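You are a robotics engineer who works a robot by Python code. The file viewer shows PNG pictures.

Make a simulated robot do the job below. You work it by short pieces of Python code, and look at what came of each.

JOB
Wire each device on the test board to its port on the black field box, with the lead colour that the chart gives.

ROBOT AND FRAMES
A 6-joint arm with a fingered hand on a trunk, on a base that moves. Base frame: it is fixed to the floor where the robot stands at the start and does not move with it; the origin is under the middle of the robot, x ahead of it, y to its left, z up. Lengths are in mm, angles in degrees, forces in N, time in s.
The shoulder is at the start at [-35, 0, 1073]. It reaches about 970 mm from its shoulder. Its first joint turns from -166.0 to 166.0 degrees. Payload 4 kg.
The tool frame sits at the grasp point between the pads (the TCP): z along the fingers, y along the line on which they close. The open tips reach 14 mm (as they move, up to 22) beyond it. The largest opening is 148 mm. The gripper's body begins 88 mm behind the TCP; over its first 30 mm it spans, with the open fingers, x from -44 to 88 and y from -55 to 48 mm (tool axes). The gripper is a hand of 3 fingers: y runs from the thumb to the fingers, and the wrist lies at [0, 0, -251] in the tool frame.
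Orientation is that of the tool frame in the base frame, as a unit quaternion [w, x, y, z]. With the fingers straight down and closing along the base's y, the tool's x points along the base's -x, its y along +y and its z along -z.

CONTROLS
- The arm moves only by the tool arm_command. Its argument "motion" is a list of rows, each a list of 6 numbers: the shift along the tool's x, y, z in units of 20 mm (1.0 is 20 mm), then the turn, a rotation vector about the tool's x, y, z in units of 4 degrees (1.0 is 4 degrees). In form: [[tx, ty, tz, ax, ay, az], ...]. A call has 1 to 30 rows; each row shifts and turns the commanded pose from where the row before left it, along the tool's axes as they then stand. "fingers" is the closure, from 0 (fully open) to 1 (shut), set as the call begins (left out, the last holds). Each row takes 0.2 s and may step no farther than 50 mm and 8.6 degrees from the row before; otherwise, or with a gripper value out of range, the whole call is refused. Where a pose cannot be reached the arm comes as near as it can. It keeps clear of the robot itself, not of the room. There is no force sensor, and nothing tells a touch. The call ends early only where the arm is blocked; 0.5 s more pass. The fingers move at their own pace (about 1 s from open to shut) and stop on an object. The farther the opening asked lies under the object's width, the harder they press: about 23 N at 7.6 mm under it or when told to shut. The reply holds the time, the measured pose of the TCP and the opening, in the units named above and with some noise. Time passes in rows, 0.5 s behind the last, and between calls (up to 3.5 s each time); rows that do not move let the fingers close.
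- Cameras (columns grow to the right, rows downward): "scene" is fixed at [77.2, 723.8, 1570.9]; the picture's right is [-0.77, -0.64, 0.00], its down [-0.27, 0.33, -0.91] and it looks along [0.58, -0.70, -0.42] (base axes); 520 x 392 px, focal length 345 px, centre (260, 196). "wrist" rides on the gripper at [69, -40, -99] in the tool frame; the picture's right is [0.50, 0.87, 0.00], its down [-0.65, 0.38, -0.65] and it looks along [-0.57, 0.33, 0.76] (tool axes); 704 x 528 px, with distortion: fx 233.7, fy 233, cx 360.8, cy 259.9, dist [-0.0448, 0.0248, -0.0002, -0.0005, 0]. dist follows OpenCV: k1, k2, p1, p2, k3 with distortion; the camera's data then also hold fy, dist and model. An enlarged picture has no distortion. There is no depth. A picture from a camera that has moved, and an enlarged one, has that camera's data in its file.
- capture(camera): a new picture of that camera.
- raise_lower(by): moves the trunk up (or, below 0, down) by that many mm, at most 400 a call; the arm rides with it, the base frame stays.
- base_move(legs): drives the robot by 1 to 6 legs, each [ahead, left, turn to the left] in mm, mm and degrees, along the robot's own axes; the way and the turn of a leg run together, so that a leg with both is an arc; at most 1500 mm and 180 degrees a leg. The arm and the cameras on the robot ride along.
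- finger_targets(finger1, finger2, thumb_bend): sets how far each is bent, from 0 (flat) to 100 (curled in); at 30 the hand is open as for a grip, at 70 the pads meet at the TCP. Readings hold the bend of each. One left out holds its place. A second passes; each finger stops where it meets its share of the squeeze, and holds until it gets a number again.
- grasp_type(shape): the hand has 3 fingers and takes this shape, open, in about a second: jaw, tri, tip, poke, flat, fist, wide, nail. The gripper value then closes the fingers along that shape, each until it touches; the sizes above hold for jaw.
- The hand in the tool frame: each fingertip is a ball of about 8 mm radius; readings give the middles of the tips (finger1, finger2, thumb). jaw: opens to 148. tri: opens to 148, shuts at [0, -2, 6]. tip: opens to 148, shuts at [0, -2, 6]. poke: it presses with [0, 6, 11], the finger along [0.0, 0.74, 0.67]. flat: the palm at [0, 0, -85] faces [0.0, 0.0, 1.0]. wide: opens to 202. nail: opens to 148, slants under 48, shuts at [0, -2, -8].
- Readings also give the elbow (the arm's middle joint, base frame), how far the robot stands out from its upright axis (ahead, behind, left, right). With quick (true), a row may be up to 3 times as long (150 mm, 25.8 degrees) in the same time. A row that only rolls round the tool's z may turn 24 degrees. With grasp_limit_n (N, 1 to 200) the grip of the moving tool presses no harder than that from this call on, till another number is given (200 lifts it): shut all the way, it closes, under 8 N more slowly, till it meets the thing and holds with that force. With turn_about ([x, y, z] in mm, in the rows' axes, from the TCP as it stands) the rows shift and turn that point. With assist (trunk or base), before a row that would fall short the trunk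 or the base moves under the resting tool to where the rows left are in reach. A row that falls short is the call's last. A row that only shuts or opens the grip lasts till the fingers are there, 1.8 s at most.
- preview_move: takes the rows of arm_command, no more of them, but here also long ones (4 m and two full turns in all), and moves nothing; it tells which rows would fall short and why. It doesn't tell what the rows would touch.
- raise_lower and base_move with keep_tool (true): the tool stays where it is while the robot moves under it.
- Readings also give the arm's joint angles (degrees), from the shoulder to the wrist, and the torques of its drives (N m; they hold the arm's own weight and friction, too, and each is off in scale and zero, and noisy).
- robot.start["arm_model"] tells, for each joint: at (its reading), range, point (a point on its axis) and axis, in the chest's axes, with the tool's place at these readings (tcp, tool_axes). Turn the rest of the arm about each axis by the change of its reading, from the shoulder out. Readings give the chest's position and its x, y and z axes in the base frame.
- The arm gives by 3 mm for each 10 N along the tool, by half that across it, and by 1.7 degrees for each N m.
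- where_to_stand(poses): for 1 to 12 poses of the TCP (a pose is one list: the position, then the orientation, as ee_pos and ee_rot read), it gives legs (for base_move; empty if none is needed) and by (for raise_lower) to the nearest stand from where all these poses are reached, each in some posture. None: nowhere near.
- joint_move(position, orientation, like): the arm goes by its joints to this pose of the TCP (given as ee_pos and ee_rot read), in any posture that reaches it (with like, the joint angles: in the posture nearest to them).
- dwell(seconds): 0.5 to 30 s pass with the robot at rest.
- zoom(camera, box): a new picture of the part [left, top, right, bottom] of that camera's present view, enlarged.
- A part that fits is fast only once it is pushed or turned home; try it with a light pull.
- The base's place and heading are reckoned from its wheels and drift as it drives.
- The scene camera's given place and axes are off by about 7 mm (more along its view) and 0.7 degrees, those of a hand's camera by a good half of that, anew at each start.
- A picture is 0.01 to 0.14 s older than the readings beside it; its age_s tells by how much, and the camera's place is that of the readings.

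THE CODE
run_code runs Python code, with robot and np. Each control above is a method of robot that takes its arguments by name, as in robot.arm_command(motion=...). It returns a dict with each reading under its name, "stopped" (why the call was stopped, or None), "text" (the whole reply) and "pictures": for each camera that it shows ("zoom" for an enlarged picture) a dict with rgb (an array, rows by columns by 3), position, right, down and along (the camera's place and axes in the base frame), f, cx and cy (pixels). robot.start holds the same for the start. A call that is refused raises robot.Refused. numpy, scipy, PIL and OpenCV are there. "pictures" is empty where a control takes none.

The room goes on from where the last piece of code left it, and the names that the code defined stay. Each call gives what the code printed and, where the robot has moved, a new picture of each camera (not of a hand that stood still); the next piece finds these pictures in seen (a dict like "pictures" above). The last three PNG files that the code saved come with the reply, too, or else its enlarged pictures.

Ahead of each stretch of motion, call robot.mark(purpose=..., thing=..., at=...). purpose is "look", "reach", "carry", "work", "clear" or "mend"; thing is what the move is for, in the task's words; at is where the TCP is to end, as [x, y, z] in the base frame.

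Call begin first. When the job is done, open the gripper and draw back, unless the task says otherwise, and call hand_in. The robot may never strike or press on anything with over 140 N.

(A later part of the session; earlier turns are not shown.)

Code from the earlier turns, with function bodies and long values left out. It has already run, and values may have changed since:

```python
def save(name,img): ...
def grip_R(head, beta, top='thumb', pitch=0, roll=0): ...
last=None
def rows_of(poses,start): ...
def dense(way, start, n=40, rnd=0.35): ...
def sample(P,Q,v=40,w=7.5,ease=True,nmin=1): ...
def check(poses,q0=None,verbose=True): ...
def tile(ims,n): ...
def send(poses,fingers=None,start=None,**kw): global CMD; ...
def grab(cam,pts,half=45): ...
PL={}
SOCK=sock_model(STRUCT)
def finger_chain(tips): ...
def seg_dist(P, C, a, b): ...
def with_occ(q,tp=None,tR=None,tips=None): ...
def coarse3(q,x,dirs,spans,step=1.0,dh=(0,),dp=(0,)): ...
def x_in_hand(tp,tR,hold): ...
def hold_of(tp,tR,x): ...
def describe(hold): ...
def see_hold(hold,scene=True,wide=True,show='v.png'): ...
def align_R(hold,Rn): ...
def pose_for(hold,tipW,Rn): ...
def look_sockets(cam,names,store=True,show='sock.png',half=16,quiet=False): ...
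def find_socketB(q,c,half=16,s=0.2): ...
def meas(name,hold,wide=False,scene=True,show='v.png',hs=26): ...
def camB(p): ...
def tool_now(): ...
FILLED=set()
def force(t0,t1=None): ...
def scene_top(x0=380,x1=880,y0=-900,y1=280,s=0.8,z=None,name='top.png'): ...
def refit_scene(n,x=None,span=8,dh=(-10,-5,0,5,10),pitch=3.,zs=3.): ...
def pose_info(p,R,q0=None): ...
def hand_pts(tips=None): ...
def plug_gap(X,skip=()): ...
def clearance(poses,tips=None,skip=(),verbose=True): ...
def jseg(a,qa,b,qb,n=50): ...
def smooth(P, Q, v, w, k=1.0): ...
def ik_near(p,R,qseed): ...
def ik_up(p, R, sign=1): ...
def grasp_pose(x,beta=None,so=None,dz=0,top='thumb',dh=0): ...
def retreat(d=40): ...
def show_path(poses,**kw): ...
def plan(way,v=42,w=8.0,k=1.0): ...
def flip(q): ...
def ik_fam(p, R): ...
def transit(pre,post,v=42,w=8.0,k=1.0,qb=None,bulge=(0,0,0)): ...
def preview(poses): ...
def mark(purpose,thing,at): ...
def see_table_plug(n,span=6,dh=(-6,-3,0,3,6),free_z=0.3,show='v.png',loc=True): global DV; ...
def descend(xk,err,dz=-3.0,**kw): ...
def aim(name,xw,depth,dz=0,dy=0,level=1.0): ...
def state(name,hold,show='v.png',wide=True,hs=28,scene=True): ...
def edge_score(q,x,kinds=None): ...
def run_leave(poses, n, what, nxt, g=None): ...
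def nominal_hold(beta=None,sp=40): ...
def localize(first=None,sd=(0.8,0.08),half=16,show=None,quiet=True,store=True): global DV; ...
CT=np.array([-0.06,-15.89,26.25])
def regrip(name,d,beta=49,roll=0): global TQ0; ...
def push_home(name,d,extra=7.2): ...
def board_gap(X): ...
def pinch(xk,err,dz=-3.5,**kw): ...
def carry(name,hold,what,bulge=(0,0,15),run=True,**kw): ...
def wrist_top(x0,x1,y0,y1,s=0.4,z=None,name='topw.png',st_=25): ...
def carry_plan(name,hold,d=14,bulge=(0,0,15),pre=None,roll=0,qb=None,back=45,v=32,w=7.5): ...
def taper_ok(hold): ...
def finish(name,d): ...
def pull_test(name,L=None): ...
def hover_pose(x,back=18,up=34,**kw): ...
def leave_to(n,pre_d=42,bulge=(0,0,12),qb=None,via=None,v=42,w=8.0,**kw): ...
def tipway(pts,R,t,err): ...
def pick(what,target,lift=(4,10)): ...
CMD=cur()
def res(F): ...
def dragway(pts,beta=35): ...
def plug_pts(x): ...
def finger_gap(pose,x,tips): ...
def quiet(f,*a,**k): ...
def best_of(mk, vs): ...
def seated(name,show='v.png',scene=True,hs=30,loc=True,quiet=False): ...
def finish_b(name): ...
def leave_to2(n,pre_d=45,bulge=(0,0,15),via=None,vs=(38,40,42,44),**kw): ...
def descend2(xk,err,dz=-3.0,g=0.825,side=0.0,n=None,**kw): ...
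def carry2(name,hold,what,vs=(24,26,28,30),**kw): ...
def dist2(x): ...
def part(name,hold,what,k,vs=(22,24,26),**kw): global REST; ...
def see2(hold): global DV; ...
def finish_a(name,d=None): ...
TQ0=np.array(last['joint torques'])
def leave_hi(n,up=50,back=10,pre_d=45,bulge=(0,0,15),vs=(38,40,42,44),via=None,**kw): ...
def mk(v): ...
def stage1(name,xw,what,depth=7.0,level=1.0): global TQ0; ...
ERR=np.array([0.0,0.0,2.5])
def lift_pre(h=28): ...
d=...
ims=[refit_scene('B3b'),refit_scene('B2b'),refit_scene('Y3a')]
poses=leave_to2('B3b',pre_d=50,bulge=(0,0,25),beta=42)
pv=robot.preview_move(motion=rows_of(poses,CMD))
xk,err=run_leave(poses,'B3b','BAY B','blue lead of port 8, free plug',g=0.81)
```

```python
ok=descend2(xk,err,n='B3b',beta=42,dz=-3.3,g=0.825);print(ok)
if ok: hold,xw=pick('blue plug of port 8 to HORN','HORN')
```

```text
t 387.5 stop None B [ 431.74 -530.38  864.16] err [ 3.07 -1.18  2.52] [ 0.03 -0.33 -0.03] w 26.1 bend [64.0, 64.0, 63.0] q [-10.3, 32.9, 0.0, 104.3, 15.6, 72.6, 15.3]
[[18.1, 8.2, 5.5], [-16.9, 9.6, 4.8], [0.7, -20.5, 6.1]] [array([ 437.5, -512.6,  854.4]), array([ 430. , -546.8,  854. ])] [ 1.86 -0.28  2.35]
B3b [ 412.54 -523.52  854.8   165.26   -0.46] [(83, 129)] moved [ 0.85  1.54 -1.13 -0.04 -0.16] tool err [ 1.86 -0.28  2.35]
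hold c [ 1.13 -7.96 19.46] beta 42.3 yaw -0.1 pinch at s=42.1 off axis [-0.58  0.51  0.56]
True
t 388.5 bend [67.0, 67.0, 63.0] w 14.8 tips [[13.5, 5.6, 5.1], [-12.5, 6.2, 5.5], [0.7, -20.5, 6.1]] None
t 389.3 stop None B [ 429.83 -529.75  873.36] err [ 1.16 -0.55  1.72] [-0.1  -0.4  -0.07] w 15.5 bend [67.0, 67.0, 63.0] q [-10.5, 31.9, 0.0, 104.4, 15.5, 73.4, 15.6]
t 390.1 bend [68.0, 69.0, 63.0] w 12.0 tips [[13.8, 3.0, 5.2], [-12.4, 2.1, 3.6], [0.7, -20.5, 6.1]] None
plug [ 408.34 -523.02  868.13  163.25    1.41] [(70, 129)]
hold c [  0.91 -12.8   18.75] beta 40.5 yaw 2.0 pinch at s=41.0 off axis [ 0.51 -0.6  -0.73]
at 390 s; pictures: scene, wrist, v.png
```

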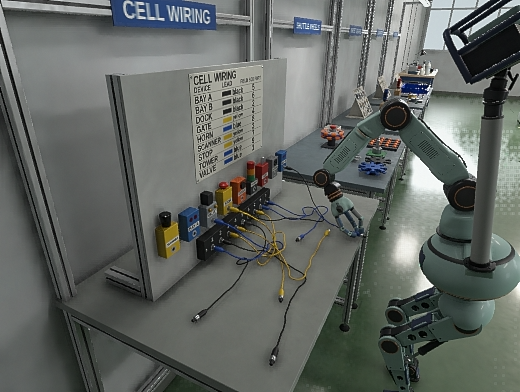

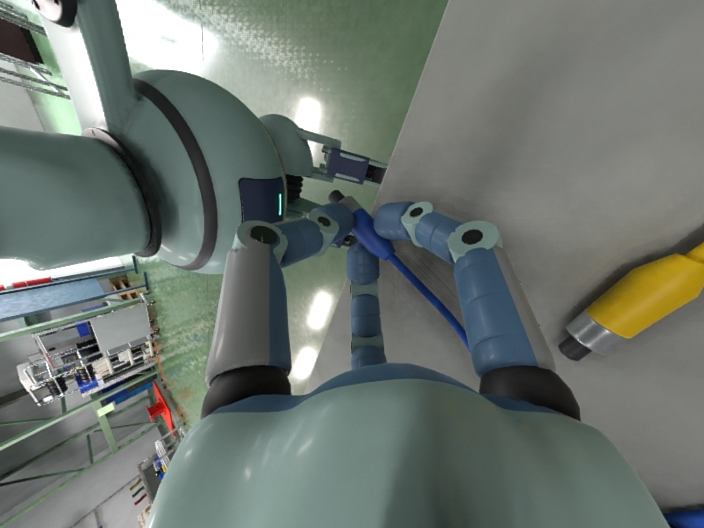

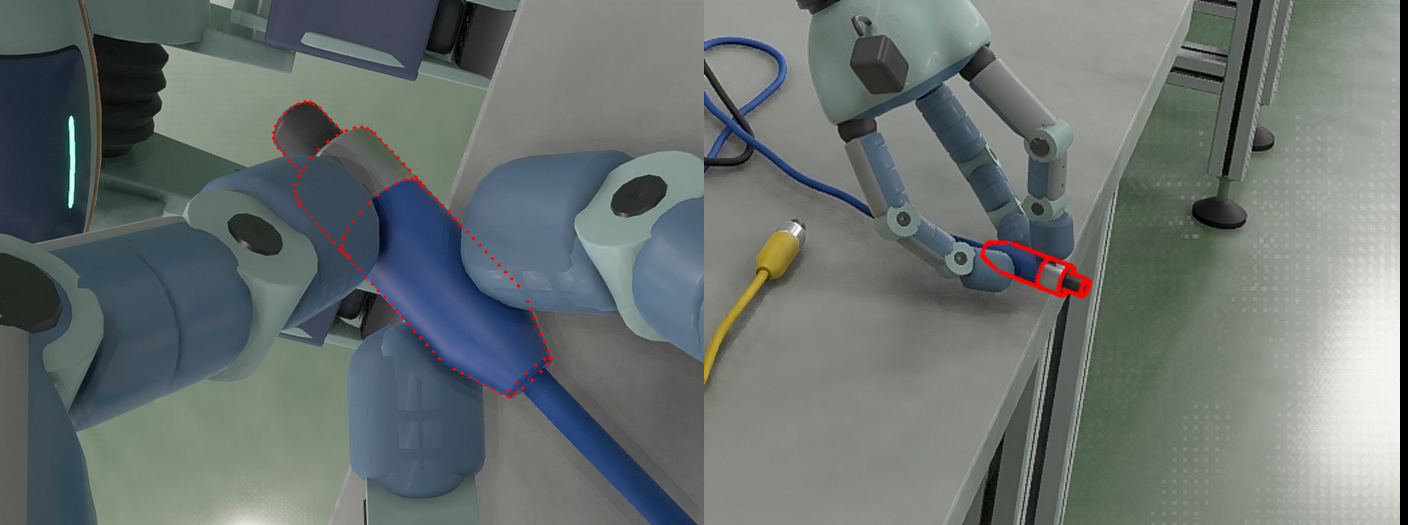

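```python
for roll in (8,12,15):
    print('roll',roll)
    Rn=grip_R(0,49,roll=roll);print(ik_fam(SOCK['HORN']+[-15,0,0]-Rn@CT-ERR,Rn))
    try:
        ps=carry('HORN',hold,'',bulge=(0,0,50),run=False,roll=roll,v=26,w=7.5)
    except Exception as e: print(e)
```

```text
roll 8
(array([  0.86,  21.13,   0.  , 100.54,  95.45,   6.24,  89.91]), True)
ik ok True n 28 end [  2.  21.   0.  96.  35.  16. 148.] min [-10.   6.   0.  96.  15.  14.  16.] max [  3.  32.   0. 112.  45.  75. 148.] maxstep 7.6
clearance {'board': (19.7, 'j3', 27), 'table': (11.7, 'tip', 0), 'plugs': (56.4, 'j3', 27)}
[[ 429. -529.  877.  -10.   31.  105.   15.   74.   16.]
 [ 437. -532.  906.   -9.   27.  105.   16.   75.   20.]
 [ 460. -541.  926.   -7.   21.  107.   19.   70.   29.]
 [ 484. -550.  945.   -4.   17.  109.   21.   65.   38.]
 [ 508. -559.  963.   -2.   13.  110.   23.   60.   47.]
 [ 534. -569.  980.   -0.   10.  111.   26.   55.   57.]
 [ 560. -578.  994.    1.    8.  112.   28.   50.   67.]
 [ 586. -588. 1004.    2.    7.  112.   31.   44.   77.]
 [ 613. -598. 1012.    3.    7.  112.   34.   39.   88.]
 [ 641. -609. 1016.    3.    7.  111.   37.   33.   98.]
 [ 669. -619. 1016.    3.    9.  110.   39.   27.  109.]
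 [ 697. -630. 1014.    3.   11.  109.   42.   22.  120.]
 [ 725. -640. 1011.    2.   14.  107.   45.   16.  131.]
 [ 773. -646. 1008.    2.   19.   98.   38.   15.  145.]]
roll 12
(array([  2.23,  21.36,   0.  , 100.55,  95.88,  10.05,  91.78]), True)
ik ok True n 27 end [  3.  21.   0.  96.  47.  18. 138.] min [-10.   7.   0.  96.  15.  17.  16.] max [  5.  32.   0. 112.  56.  75. 138.] maxstep 7.4
clearance {'board': (19.8, 'j3', 26), 'table': (11.9, 'tip', 0), 'plugs': (56.3, 'j2', 26)}
[[ 429. -529.  877.  -10.   31.  105.   15.   74.   16.]
 [ 438. -533.  907.   -9.   27.  105.   17.   75.   20.]
 [ 462. -542.  927.   -6.   21.  107.   20.   70.   28.]
 [ 486. -551.  947.   -3.   17.  109.   23.   65.   37.]
 [ 512. -560.  966.   -0.   13.  111.   27.   60.   46.]
 [ 538. -570.  982.    2.   10.  112.   31.   55.   55.]
 [ 565. -580.  996.    3.    8.  112.   34.   50.   64.]
 [ 593. -591. 1007.    4.    7.  112.   38.   45.   74.]
 [ 621. -602. 1013.    5.    7.  112.   42.   39.   84.]
 [ 650. -613. 1016.    5.    8.  111.   46.   33.   94.]
 [ 680. -624. 1016.    5.   10.  110.   50.   28.  105.]
 [ 709. -635. 1013.    5.   13.  108.   54.   22.  115.]
 [ 746. -645. 1009.    4.   16.  104.   56.   17.  128.]
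 [ 785. -646. 1008.    3.   21.   96.   47.   18.  138.]]
roll 15
(array([  3.25,  21.61,   0.  , 100.54,  96.41,  12.9 ,  92.96]), True)
ik ok True n 27 end [  5.  22.   0.  96.  54.  20. 133.] min [-10.   8.   0.  96.  15.  19.  16.] max [  7.  32.   0. 112.  63.  75. 133.] maxstep 7.0
clearance {'board': (19.9, 'j3', 26), 'table': (11.9, 'tip', 0), 'plugs': (55.7, 'j2', 26)}
[[ 429. -529.  877.  -10.   31.  105.   15.   74.   16.]
 [ 438. -533.  907.   -9.   27.  105.   17.   75.   19.]
 [ 461. -542.  927.   -5.   22.  107.   21.   71.   27.]
 [ 486. -551.  947.   -2.   17.  109.   24.   66.   36.]
 [ 511. -560.  965.    1.   13.  111.   29.   61.   44.]
 [ 537. -570.  982.    3.   10.  112.   33.   56.   53.]
 [ 565. -581.  996.    5.    8.  112.   37.   51.   62.]
 [ 593. -591. 1006.    6.    8.  112.   42.   46.   71.]
 [ 621. -602. 1013.    6.    8.  112.   46.   41.   81.]
 [ 650. -613. 1016.    7.    9.  111.   51.   35.   91.]
 [ 680. -624. 1016.    6.   11.  110.   55.   30.  101.]
 [ 709. -635. 1013.    6.   13.  108.   60.   24.  111.]
 [ 746. -646. 1009.    5.   17.  104.   62.   19.  122.]
 [ 785. -647. 1008.    5.   22.   96.   54.   20.  133.]]
at 390 s; pictures: none, as the robot has not moved
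```

```python
hold,xa,xb=carry2('HORN',hold,'blue plug of port 8 to HORN',vs=(26,27,28),bulge=(0,0,55),roll=12)
qs,im=scene_top(380,880,-900,-300)
```

```text
ok True min j5 2.5 step 7.4 v 26 n 27
ik ok True n 27 end [  3.  21.   0.  96.  47.  18. 138.] min [-10.   6.   0.  96.  15.  17.  16.] max [  5.  32.   0. 112.  56.  75. 138.] maxstep 7.4
clearance {'board': (19.8, 'j3', 26), 'table': (11.9, 'tip', 0), 'plugs': (56.3, 'j2', 26)}
[[ 429. -529.  877.  -10.   31.  105.   15.   74.   16.]
 [ 438. -533.  907.   -9.   27.  105.   17.   75.   20.]
 [ 461. -542.  929.   -6.   21.  108.   20.   70.   28.]
 [ 486. -551.  950.   -3.   16.  109.   23.   65.   37.]
 [ 511. -560.  969.   -0.   12.  111.   27.   61.   45.]
 [ 538. -570.  986.    2.    9.  112.   30.   55.   55.]
 [ 565. -580. 1001.    3.    7.  112.   34.   50.   64.]
 [ 593. -591. 1011.    4.    6.  112.   38.   45.   74.]
 [ 621. -602. 1018.    5.    7.  112.   42.   39.   84.]
 [ 650. -613. 1020.    5.    8.  111.   46.   33.   94.]
 [ 680. -624. 1019.    5.   10.  110.   50.   28.  105.]
 [ 709. -635. 1014.    5.   12.  108.   54.   22.  115.]
 [ 746. -645. 1009.    4.   16.  104.   56.   17.  127.]
 [ 785. -646. 1008.    3.   21.   96.   47.   18.  138.]]
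t 395.9 stop None B [ 787.86 -645.98 1009.06] err [2.79 0.4  0.71] [0.29 0.01 0.09] w 13.3 bend [68.0, 69.0, 63.0] q [3.5, 21.6, 0.0, 95.2, 47.7, 18.6, 137.7]
[[13.8, 3.0, 5.2], [-12.4, 2.1, 3.6], [0.3, -22.2, 5.7]]
localize ['HORN'] [ 0.05  0.1   0.14  0.   -0.    0.  ] rms 0.01
wrist: tip [-12.64  -0.75  -0.41] ang [-1.28  1.74] [(66, 129)]
both: tip [-12.85  -0.54  -0.74] ang [-0.19  0.35] [(67, 129), (60, 131)]
hold c [  1.57 -13.02  17.73] beta 38.6 yaw 3.1 pinch at s=40.5 off axis [ 0.23 -0.44 -0.57]
[1.84 0.44 0.69]
at 396 s; pictures: scene, wrist, v.png, top.png
```

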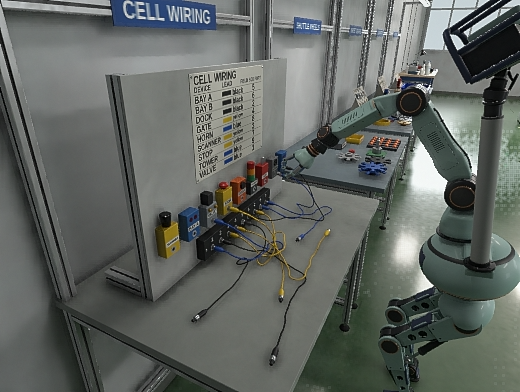

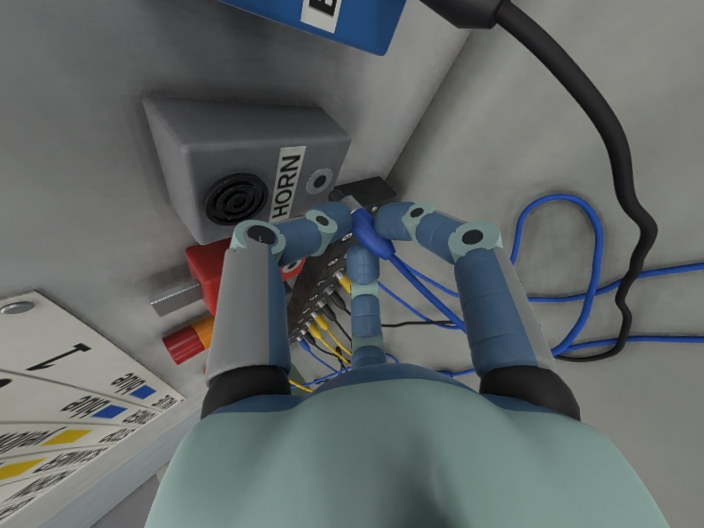

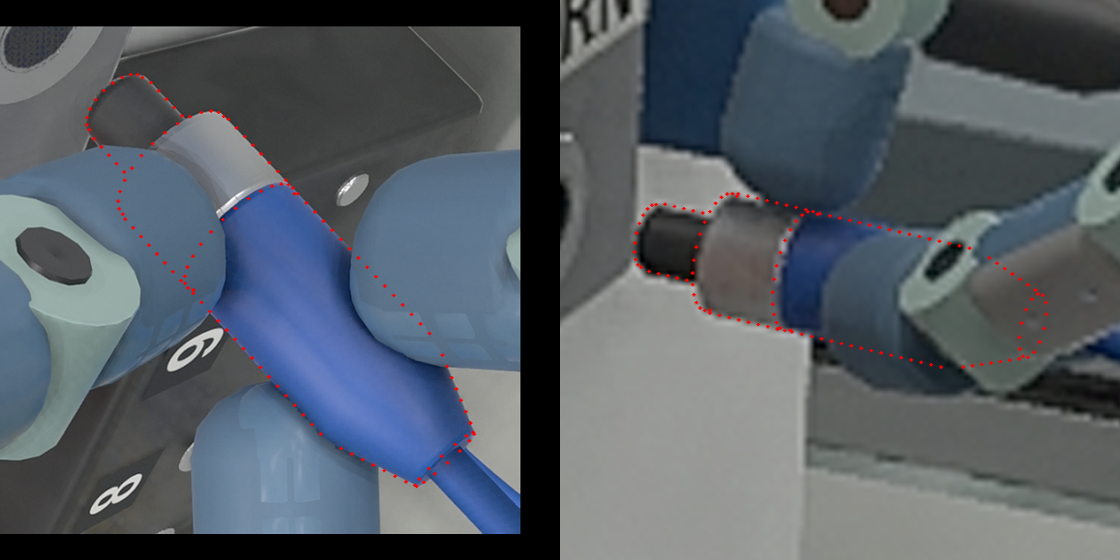

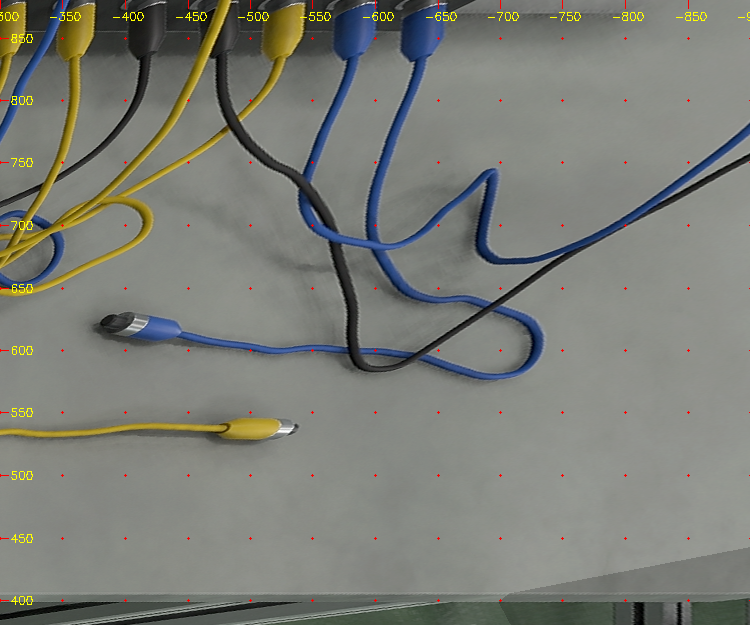

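```python
for lv in (1.0,0.5):
    p3,R3=aim('HORN',xb,5.0,level=lv);print(p3);clearance([(p3+ERR*0,R3)])
p3,R3=aim('HORN',xb,5.0)
for t,j3,j2,b in finger_chain(last['fingertips'])[2:]:
    for c in (t,j3,j2): print((p3+[1.8,.4,.7]+R3@c-SOCK['HORN']).round(1))
q=camB(grab('scene',[SOCK['HORN']+[-20,0,30]],half=70)[0]);save('v.png',q['rgb'])
```

```text
[ 802.95 -645.98 1009.36]
clearance {'board': (1.2, 'j3', 0), 'table': (141.5, 'tip', 0), 'plugs': (44.8, 'j2', 0)}
[ 802.93 -645.91 1009.23]
clearance {'board': (1.4, 'j3', 0), 'table': (141.3, 'tip', 0), 'plugs': (44.9, 'j2', 0)}
[-13.6  -1.9  15.1]
[-18.1  -6.3  35.2]
[-20.8 -13.2  68.4]
at 396 s; pictures: v.png
```

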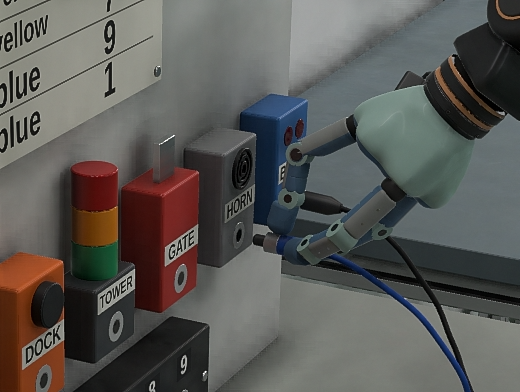

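```python
d,xw,hold=stage1('HORN',xb,'blue plug into HORN',depth=9.0,level=0.9)
```

```text
clearance {'board': (1.7, 'j3', 0), 'table': (141.4, 'tip', 0), 'plugs': (45.1, 'j2', 0)}
t 397.8 stop None B [ 806.13 -648.09 1010.66] err [-0.81 -2.12  1.33] [ 0.18 -0.03  0.07] w 14.9 bend [67.0, 69.0, 63.0] q [3.3, 24.2, 0.0, 90.0, 41.2, 20.5, 144.5]
localize ['GATE'] [-0.38  0.18  0.09  0.01  0.01  0.01] rms 0.02
SEATED depth 4.2 (scan 4.2) off [0.02 0.02] ang [-0.3  -0.17] [(58, 129), (38, 131)] force [ 4.22 -0.71  0.55] tool err [-1.42  0.67  1.59]
hold c [  1.85 -11.33  17.06] beta 40.2 yaw 2.5 pinch at s=39.9 off axis [-0.39  0.16  0.22]
tips [[13.6, 4.9, 5.0], [-12.4, 3.1, 3.9], [0.3, -22.2, 5.7]] [67.0, 69.0, 63.0]
at 398 s; pictures: scene, wrist, v.png
```

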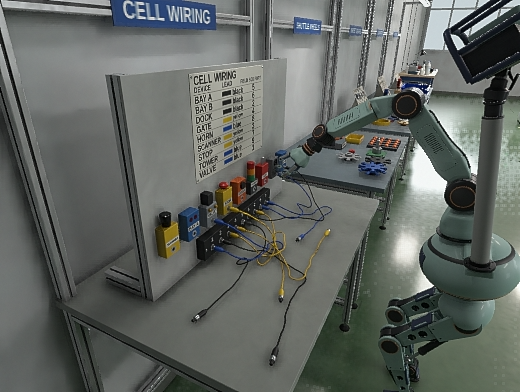

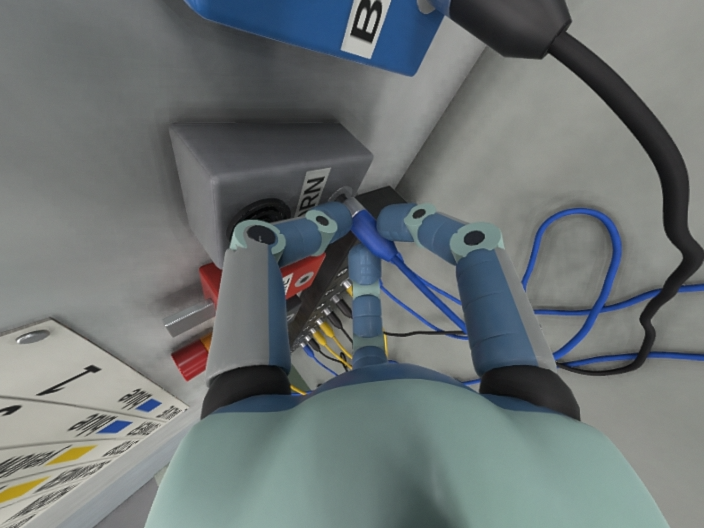

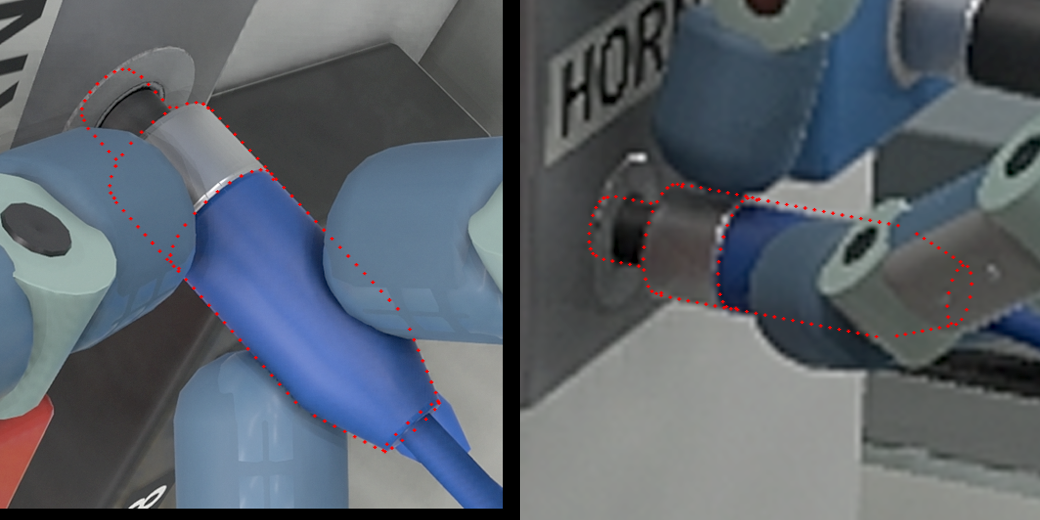

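```python
send([(CMD[0]+[2.2,0,0],CMD[1])]);print(force(TQ0))
d,xw,hold=regrip('HORN',4.8,roll=12)
```

```text
t 398.2 stop None B [ 808.49 -645.33 1010.46] err [-0.66  0.64  1.13] [ 0.18 -0.03  0.07] w 15.6 bend [67.0, 68.0, 63.0] q [3.2, 24.6, 0.0, 89.5, 40.7, 20.6, 145.0]
[ 7.07 -0.03  0.4 ]
Traceback (most recent call last):
  File "code212", line 2, in <module>
    d,xw,hold=regrip('HORN',4.8,roll=12)
              ~~~~~~^^^^^^^^^^^^^^^^^^^^
  File "code71", line 9, in regrip
    ok,Qs=check(poses,verbose=False);assert ok and np.abs(np.diff(Qs,axis=0)).max()<25,Qs
                                            ^^^^^^^^^^^^^^^^^^^^^^^^^^^^^^^^^^^^^^^^^^
AssertionError: [[  3.2   24.6    0.    89.5   40.7   20.6  145.  ]
 [  3.2   24.4    0.    89.95  41.1   20.25 144.63]
 [  3.1   23.29   0.    92.62  45.97  17.91 139.95]
 [  2.67  22.16   0.    96.81  63.73  12.8  123.03]
 [  2.17  21.36   0.   100.63  96.19  10.01  91.5 ]]
at 398 s; pictures: scene, wrist
```

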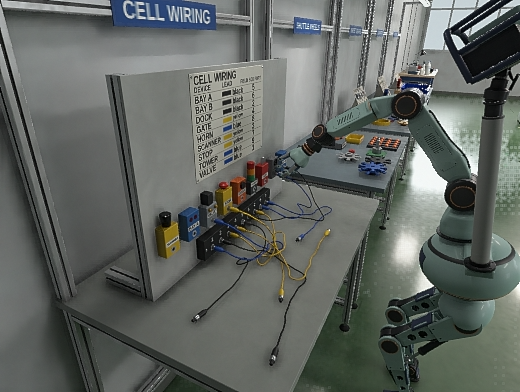

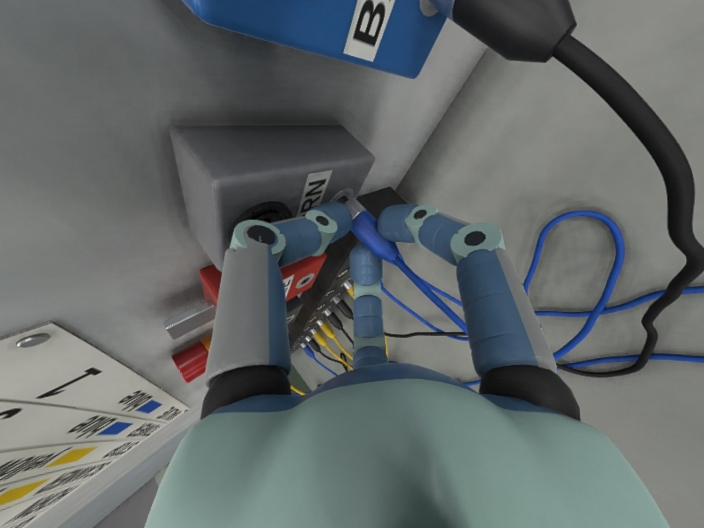

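```python
def regrip(name,d,beta=49,roll=0):
    global TQ0
    Rn=grip_R(0,beta,roll=roll);err=ERR.copy()
    pt=SOCK[name]+[d-20,0,0]-Rn@CT-err
    for w in (4,3,2.2,1.6):
        poses=[(CMD[0]+[-2,0,0],CMD[1])];s0_=poses[0]
        P,Q=dense([(s0_[0]+[-5,0,0],s0_[1]),(pt,Rn)],s0_,rnd=0);P,Q=smooth(P,Q,6,w,0.5);poses+=sample(P,Q,v=6,w=w,ease=False)
        ok,Qs=check(poses,verbose=False)
        if ok and np.abs(np.diff(Qs,axis=0)).max()<15: break
    assert ok and np.abs(np.diff(Qs,axis=0)).max()<25,Qs
    send(poses,fingers=0.80)
    TQ0=np.array(last['joint torques'])
    return seated(name,show='v0.png')
d,xw,hold=regrip('HORN',4.8,roll=14)
```

```text
t 400.2 stop None B [ 797.03 -645.25 1008.66] err [1.47 1.38 1.1 ] [0.15 0.18 0.07] w 30.0 bend [62.0, 62.0, 62.0] q [2.9, 21.7, 0.0, 100.1, 94.3, 12.2, 94.6]
localize ['GATE'] [-0.54 -0.   -0.58 -0.02  0.02  0.02] rms 0.04
SEATED depth 4.9 (scan 4.9) off [-0.07  0.18] ang [-0.79  3.06] [(77, 127), (73, 131)] force [0. 0. 0.] tool err [1.12 0.88 1.38]
hold c [  0.57 -15.55  25.23] beta 45.8 yaw 0.0 pinch at s=52.4 off axis [-0.81  4.03  3.92]
tips [[18.9, 10.7, 6.3], [-19.4, 11.4, 5.6], [0.8, -23.2, 5.8]] [62.0, 62.0, 62.0]
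at 400 s; pictures: scene, wrist, v0.png
```

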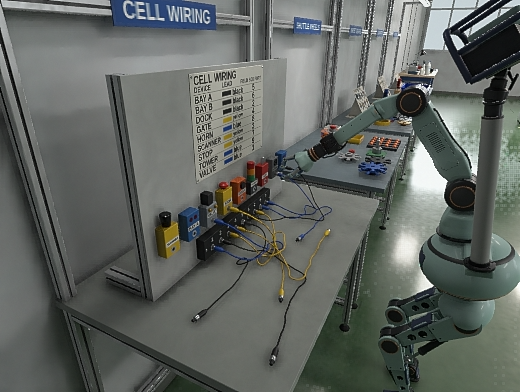

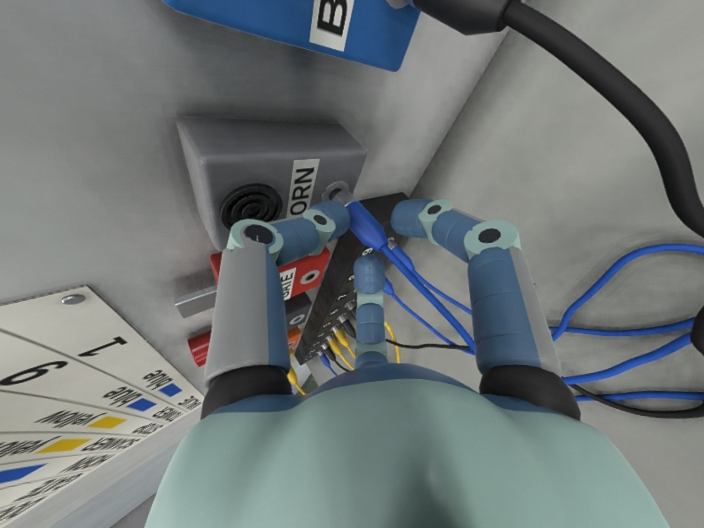

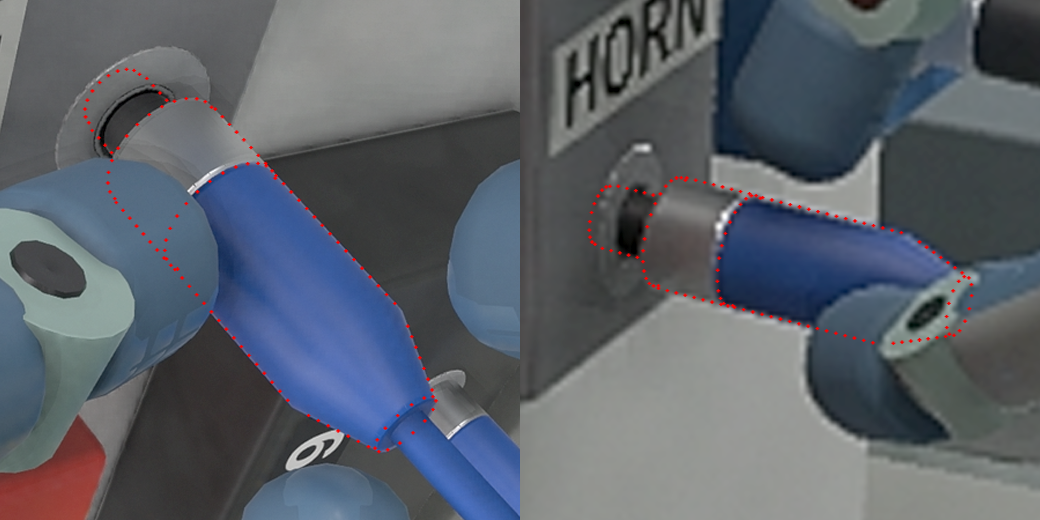

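```python
d,xw,hold=finish_a('HORN',4.7)
if d>9.3: d,xw,hold=pull_test('HORN',L=8.5)
```

```text
t 401.3 bend [70.0, 69.0, 66.0] w 8.5 tips [[9.7, 4.2, 2.7], [-10.9, 4.4, 1.9], [0.4, -15.1, 7.2]] None
localize ['GATE'] [-0.64  0.76  0.97  0.04 -0.    0.03] rms 0.11
SEATED depth 4.8 (scan 4.9) off [-0.04 -0.09] ang [-0.89 -1.72] [(41, 127), (46, 131)] force [ 0.25  0.23 -2.44] tool err [1.42 1.02 2.34]
hold c [  0.57 -15.61  24.68] beta 50.5 yaw 1.4 pinch at s=50.0 off axis [-0.45  0.86  0.72]
tips [[9.7, 4.2, 2.7], [-10.9, 4.4, 1.9], [0.4, -15.1, 7.2]] [70.0, 69.0, 66.0]
taper 50.0 -1.1 -0.5
t 402.8 stop None B [ 806.32 -647.72 1008.86] err [-1.85 -1.09  1.3 ] [0.38 0.22 0.18] w 12.4 bend [70.0, 70.0, 65.0] q [2.9, 22.8, 0.0, 97.9, 88.5, 12.2, 100.4]
localize ['GATE'] [ 0.16 -0.12 -0.09 -0.   -0.   -0.01] rms 0.02
SEATED depth 10.5 (scan 10.1) off [-0.12 -0.21] ang [-0.84 -1.34] [(31, 127), (30, 131)] force [ 9.25 -0.24  2.43] tool err [-2.88  1.39  1.47]
hold c [  0.92 -14.52  22.15] beta 49.9 yaw 1.4 pinch at s=49.1 off axis [-0.58  2.08  1.77]
tips [[10.7, 6.5, 1.4], [-11.4, 6.1, 2.0], [0.2, -19.1, 7.2]] [70.0, 70.0, 65.0]
t 403.9 stop None B [ 803.54 -647.3  1009.56] err [ 3.88 -0.68  2.  ] [0.27 0.01 0.11] w 8.6 bend [70.0, 70.0, 66.0] q [3.0, 22.3, 0.0, 99.0, 92.7, 12.2, 96.3]
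localize ['GATE'] [-0.74  0.05 -0.56 -0.02  0.02  0.02] rms 0.03
SEATED depth 10.4 (scan 10.1) off [ 0.14 -0.24] ang [ 0.79 -1.42] [(31, 125), (30, 131)] force [-5.06  0.1  -0.35] tool err [2.9  0.06 1.93]
hold c [  0.01 -15.58  24.68] beta 50.7 yaw -0.3 pinch at s=50.8 off axis [-0.07  1.07  0.88]
tips [[11.4, 5.4, 1.1], [-11.2, 4.6, 2.4], [0.8, -15.7, 5.8]] [70.0, 70.0, 66.0]
at 404 s; pictures: scene, wrist, v1.png, v0.png, v.png
```

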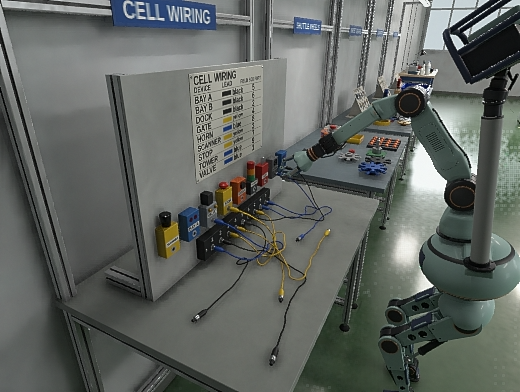

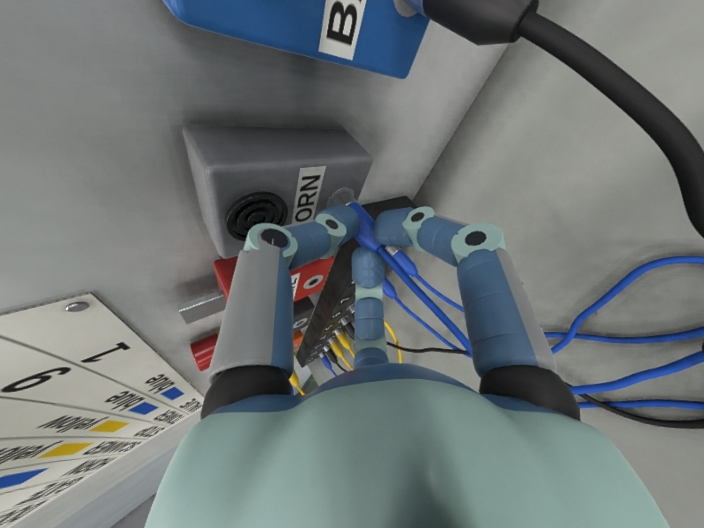

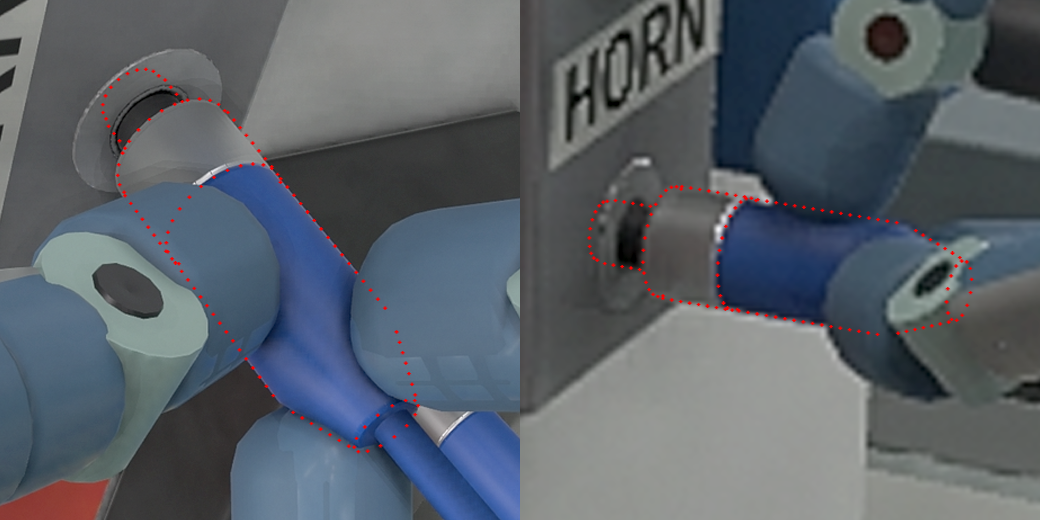

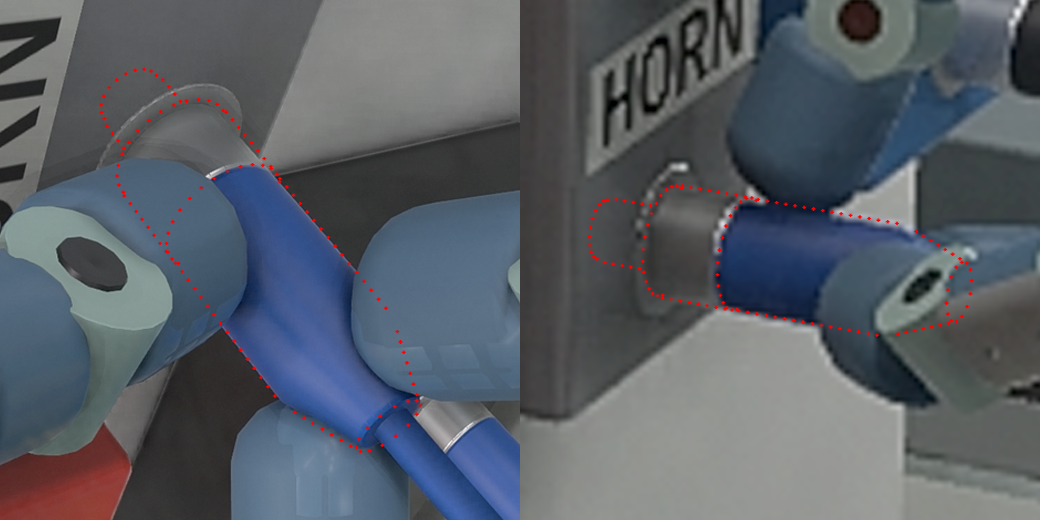

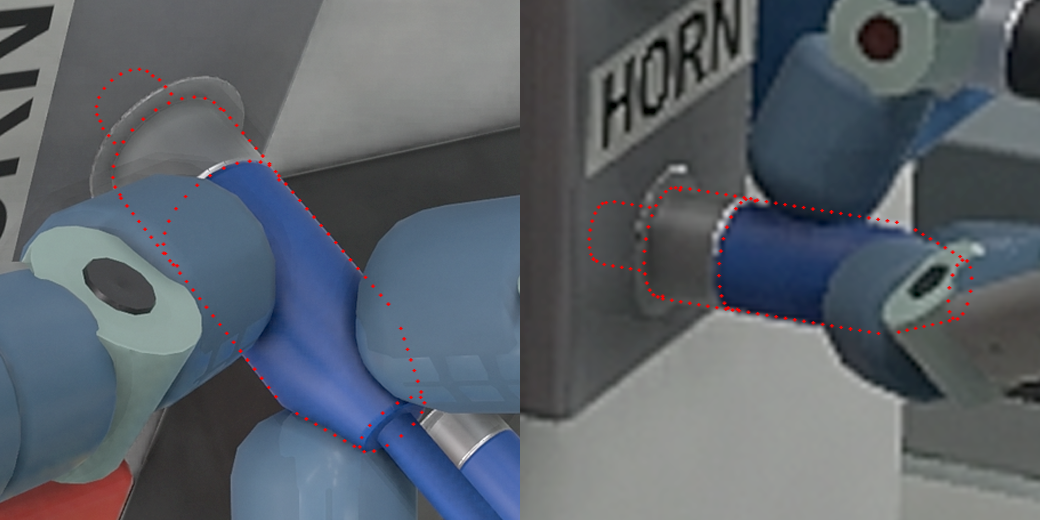

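```python
FILLED.add('HORN')
ims=[refit_scene('B2b'),refit_scene('Y3a')]
qs,im=scene_top(380,880,-900,-100)
poses=leave_to2('B2b',pre_d=50,bulge=(-10,0,25),beta=42)
```

```text
B2b [ 620.24 -405.24  855.17   79.26    0.01] [(122, 143)]
Y3a [ 536.93 -511.82  855.17  -90.86    0.02] [(101, 117)]
ok True min j5 2.5 step 6.4 v 38 n 15
ik ok True n 15 end [ -7.  28.   0. 108.  66.  43.  53.] min [-7. 11.  0. 99. 65. 12. 53.] max [  4.  28.   0. 114.  95.  43.  99.] maxstep 6.4
clearance {'board': (12.0, 'j3', 0), 'table': (32.7, 'tip', 14), 'plugs': (50.2, 'j2', 0)}
[[ 800. -647. 1008.    3.   22.  100.   95.   12.   94.]
 [ 757. -645. 1040.    4.   14.  107.   86.   14.   99.]
 [ 723. -609. 1032.    3.   12.  111.   81.   20.   92.]
 [ 694. -572. 1017.    1.   11.  113.   78.   25.   84.]
 [ 668. -537.  995.   -0.   13.  114.   74.   31.   76.]
 [ 645. -501.  967.   -2.   16.  113.   70.   36.   68.]
 [ 624. -466.  935.   -5.   22.  110.   66.   41.   60.]
 [ 614. -440.  897.   -7.   28.  108.   66.   43.   53.]]
at 404 s; pictures: top.png
```

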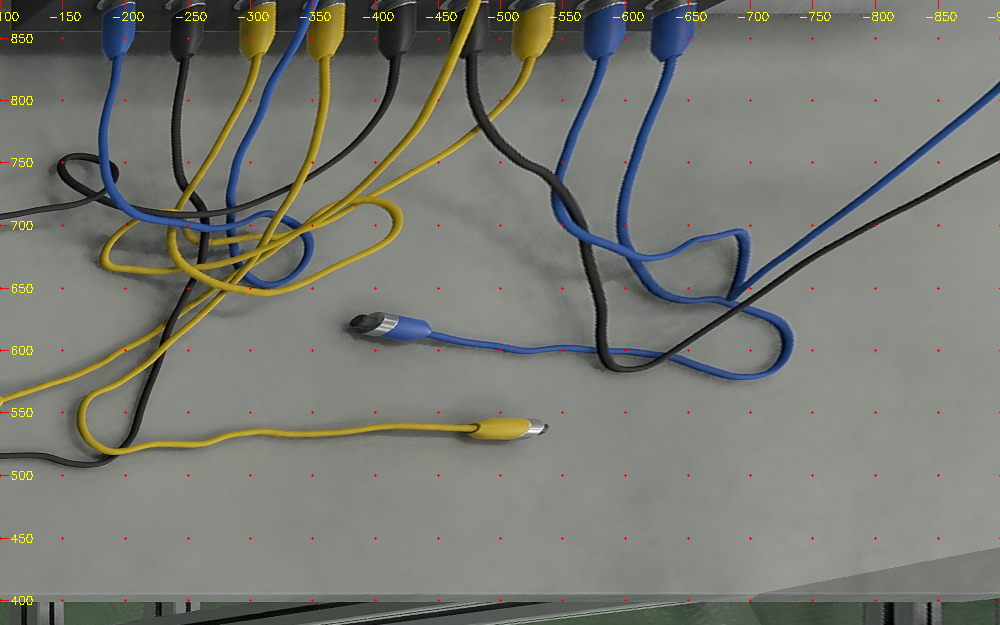

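```python
xk,err=run_leave(poses,'B2b','HORN','blue lead of port 9, free plug',g=0.81)
ok=descend2(xk,err,n='B2b',beta=42,dz=-3.3,g=0.825);print(ok)
if ok: hold,xw=pick('blue plug of port 9 to TOWER','TOWER')
```

```text
t 408.0 stop None B [ 614.4  -439.8   897.16] err [0.8  0.43 0.47] [-0.15  0.06  0.08] w 27.1 bend [63.0, 63.0, 63.0] q [-7.0, 27.7, 0.0, 107.2, 65.8, 42.9, 53.7]
[[18.8, 10.9, 6.4], [-19.4, 10.5, 5.8], [0.2, -23.8, 5.5]]
B2b [ 620.57 -405.82  855.56   79.09    0.02] [(95, 129)] moved [ 0.33 -0.58  0.39 -0.17  0.01] tool err [0.55 0.31 1.42]
t 409.4 stop None B [ 618.8  -424.59  864.66] err [ 2.21 -0.67  2.19] [-0.18 -0.05  0.21] w 27.1 bend [64.0, 64.0, 62.0] q [-8.7, 32.1, 0.0, 106.0, 70.0, 40.6, 49.9]
[[18.5, 8.1, 4.5], [-18.2, 9.2, 5.4], [0.0, -21.3, 5.5]] [array([ 635.6, -430.8,  857.3]), array([ 599.5, -424.2,  855.8])] [ 1.35 -0.48  3.53]
B2b [ 621.58 -405.81  856.17   79.18   -0.04] [(89, 129)] moved [ 1.01  0.01  0.61  0.09 -0.05] tool err [ 1.35 -0.48  3.53]
hold c [ 0.1  -7.52 19.97] beta 41.9 yaw 0.1 pinch at s=42.1 off axis [ 0.08 -0.24 -0.27]
True
t 410.3 bend [66.0, 67.0, 62.0] w 15.4 tips [[14.3, 6.6, 6.4], [-13.0, 6.4, 6.0], [0.1, -21.1, 5.6]] None
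t 411.1 stop None B [ 618.61 -423.63  875.16] err [2.02 0.29 2.69] [-0.15  0.1   0.14] w 16.2 bend [66.0, 67.0, 62.0] q [-8.8, 31.0, 0.0, 106.1, 68.9, 40.9, 51.5]
t 412.0 bend [67.0, 69.0, 63.0] w 13.1 tips [[13.4, 4.5, 5.0], [-11.7, 1.5, 2.9], [0.1, -21.1, 5.6]] None
plug [ 622.78 -403.36  868.98   79.2     3.34] [(64, 129)]
hold c [  0.96 -12.36  18.24] beta 38.6 yaw -0.0 pinch at s=40.9 off axis [-0.11 -0.99 -1.23]
at 412 s; pictures: scene, wrist, v.png
```

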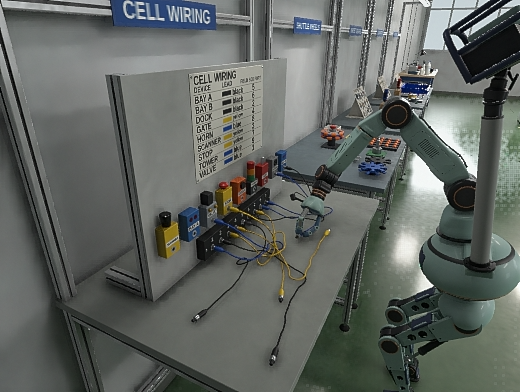

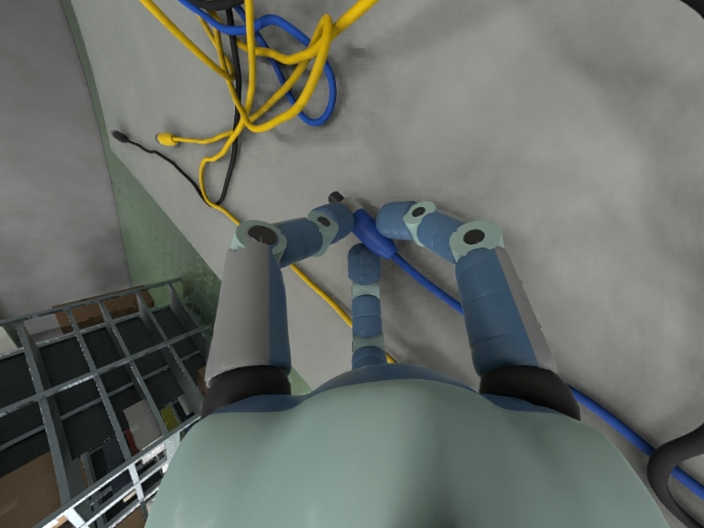

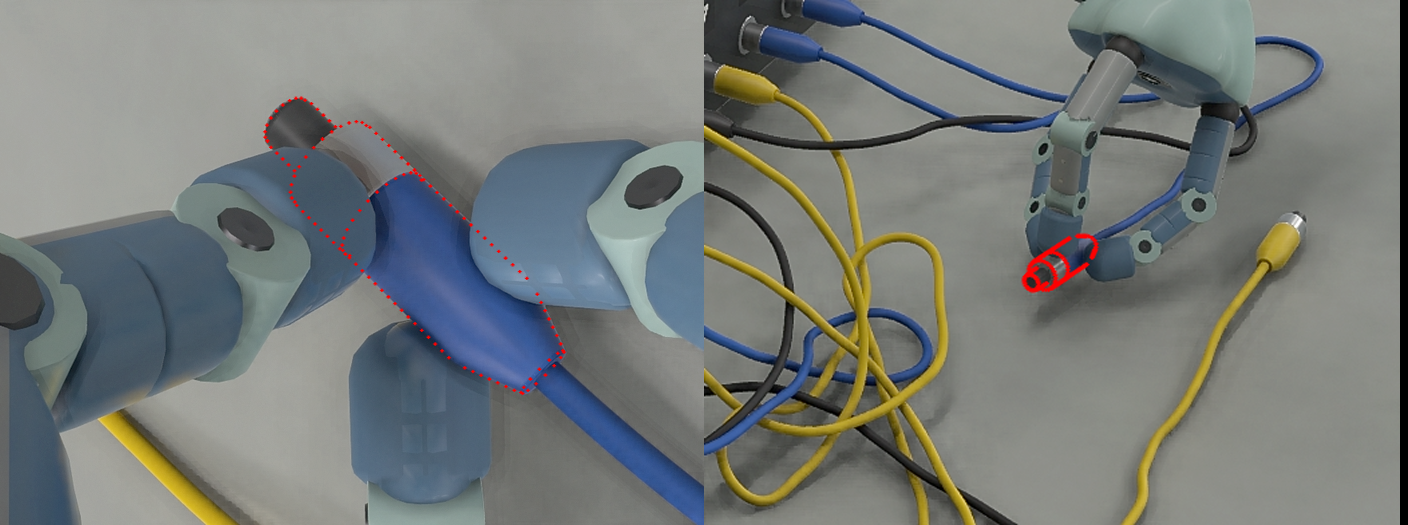

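```python
for roll in (0,-5,-10):
    print('roll',roll)
    Rn=grip_R(0,49,roll=roll);print(ik_fam(SOCK['TOWER']+[-15,0,0]-Rn@CT-ERR,Rn))
    try:
        ps=carry('TOWER',hold,'',bulge=(0,0,25),run=False,roll=roll,v=24,w=7.)
    except Exception as e: print(e)
```

```text
roll 0
(array([-24.3 ,  27.27,   0.  ,  90.59, 105.21, -21.13,  86.72]), True)
ik ok True n 16 end [-24.  28.   0.  83. 141. -28.  51.] min [-25.  16.   0.  83.  68. -28.  51.] max [ -9.  31.   0. 114. 141.  41.  60.] maxstep 8.8
clearance {'board': (23.1, 'tip', 15), 'table': (11.5, 'tip', 0), 'plugs': (82.7, 'tip', 15)}
[[ 617. -424.  877.   -9.   30.  107.   69.   41.   51.]
 [ 622. -425.  908.   -9.   26.  108.   70.   39.   55.]
 [ 643. -428.  939.  -12.   20.  113.   80.   28.   57.]
 [ 665. -432.  966.  -16.   17.  114.   92.   16.   58.]
 [ 687. -436.  986.  -20.   16.  112.  103.    3.   60.]
 [ 709. -439.  999.  -23.   17.  107.  117.   -9.   59.]
 [ 731. -443. 1006.  -25.   20.   99.  128.  -21.   60.]
 [ 774. -444. 1009.  -24.   26.   86.  139.  -28.   54.]]
roll -5
(array([-25.74,  28.21,   0.  ,  89.15, 105.47, -25.76,  83.26]), True)
ik ok False n 16 end [-25.  29.   0.  82. 136. -33.  53.] min [-27.  16.   0.  82.  68. -33.  51.] max [ -9.  31.   0. 114. 136.  41.  67.] maxstep 13.4
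clearance {'board': (23.1, 'tip', 15), 'table': (11.5, 'tip', 0), 'plugs': (83.9, 'tip', 15)}
[[ 617. -424.  877.   -9.   30.  107.   69.   41.   51.]
 [ 622. -425.  908.   -9.   26.  108.   70.   38.   55.]
 [ 643. -428.  939.  -12.   20.  113.   80.   26.   57.]
 [ 665. -432.  966.  -17.   17.  114.   90.   14.   58.]
 [ 687. -435.  986.  -21.   16.  112.   95.    0.   67.]
 [ 710. -439.  999.  -25.   17.  106.  114.  -13.   60.]
 [ 731. -442. 1006.  -27.   21.   97.  124.  -25.   62.]
 [ 774. -444. 1009.  -26.   27.   84.  134.  -32.   56.]]
roll -10
(array([-27.13,  29.31,   0.  ,  87.67, 105.19, -30.29,  80.28]), True)
ik ok True n 17 end [-27.  30.   0.  80. 132. -38.  55.] min [-29.  16.   0.  80.  68. -38.  51.] max [ -9.  31.   0. 114. 132.  41.  62.] maxstep 8.5
clearance {'board': (23.1, 'tip', 16), 'table': (11.2, 'tip', 0), 'plugs': (84.8, 'tip', 16)}
[[ 617. -424.  877.   -9.   30.  107.   69.   41.   51.]
 [ 622. -425.  905.   -9.   26.  108.   69.   39.   55.]
 [ 641. -428.  935.  -12.   20.  112.   78.   27.   57.]
 [ 661. -431.  961.  -16.   17.  114.   87.   14.   58.]
 [ 682. -434.  982.  -21.   16.  112.   95.    1.   62.]
 [ 703. -437.  996.  -25.   17.  107.  108.  -12.   60.]
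 [ 723. -440. 1004.  -28.   20.  100.  117.  -25.   62.]
 [ 752. -443. 1009.  -28.   26.   88.  127.  -36.   61.]
 [ 786. -443. 1009.  -27.   30.   80.  132.  -38.   55.]]
at 412 s; pictures: none, as the robot has not moved
```

```python
hold,xa,xb=carry2('TOWER',hold,'blue plug of port 9 to TOWER',vs=(21,22,23,24),bulge=(0,0,25),roll=0)
qs,im=scene_top(380,880,-900,-100)
```

```text
ok True min j5 1.8 step 7.7 v 22 n 18
ik ok True n 18 end [-24.  28.   0.  83. 141. -28.  51.] min [-25.  16.   0.  83.  68. -28.  51.] max [ -9.  31.   0. 114. 141.  41.  60.] maxstep 7.7
clearance {'board': (23.1, 'tip', 17), 'table': (10.9, 'tip', 0), 'plugs': (82.7, 'tip', 17)}
[[ 617. -424.  877.   -9.   30.  107.   69.   41.   51.]
 [ 621. -425.  904.   -9.   27.  108.   69.   40.   55.]
 [ 638. -427.  932.  -11.   21.  112.   78.   30.   56.]
 [ 657. -431.  957.  -14.   18.  114.   88.   20.   57.]
 [ 677. -434.  978.  -18.   16.  113.   98.    9.   58.]
 [ 696. -437.  992.  -21.   16.  110.  111.   -2.   57.]
 [ 716. -440. 1002.  -24.   18.  105.  120.  -12.   59.]
 [ 735. -443. 1007.  -25.   21.   97.  130.  -22.   60.]
 [ 775. -444. 1009.  -24.   26.   86.  140.  -28.   53.]]
t 416.1 stop None B [ 788.01 -444.93 1008.56] err [ 2.06 -0.6  -0.48] [0.02 0.33 0.05] w 13.6 bend [67.0, 69.0, 63.0] q [-23.4, 28.2, 0.0, 82.5, 142.9, -28.8, 49.4]
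[[13.4, 4.5, 5.0], [-11.7, 1.5, 2.9], [0.1, -21.1, 5.6]]
localize ['TOWER'] [-0.19  0.72  0.21  0.02  0.    0.01] rms 0.06
wrist: tip [-13.45  -0.68   0.67] ang [-0.68  2.76] [(67, 129)]
both: tip [-13.25  -0.11  -0.58] ang [0.43 0.37] [(62, 129), (60, 131)]
hold c [  1.69 -12.79  17.13] beta 35.5 yaw 0.7 pinch at s=40.5 off axis [-0.61 -0.91 -1.26]
[0.97 0.27 1.2 ]
at 416 s; pictures: scene, wrist, v.png, top.png
```

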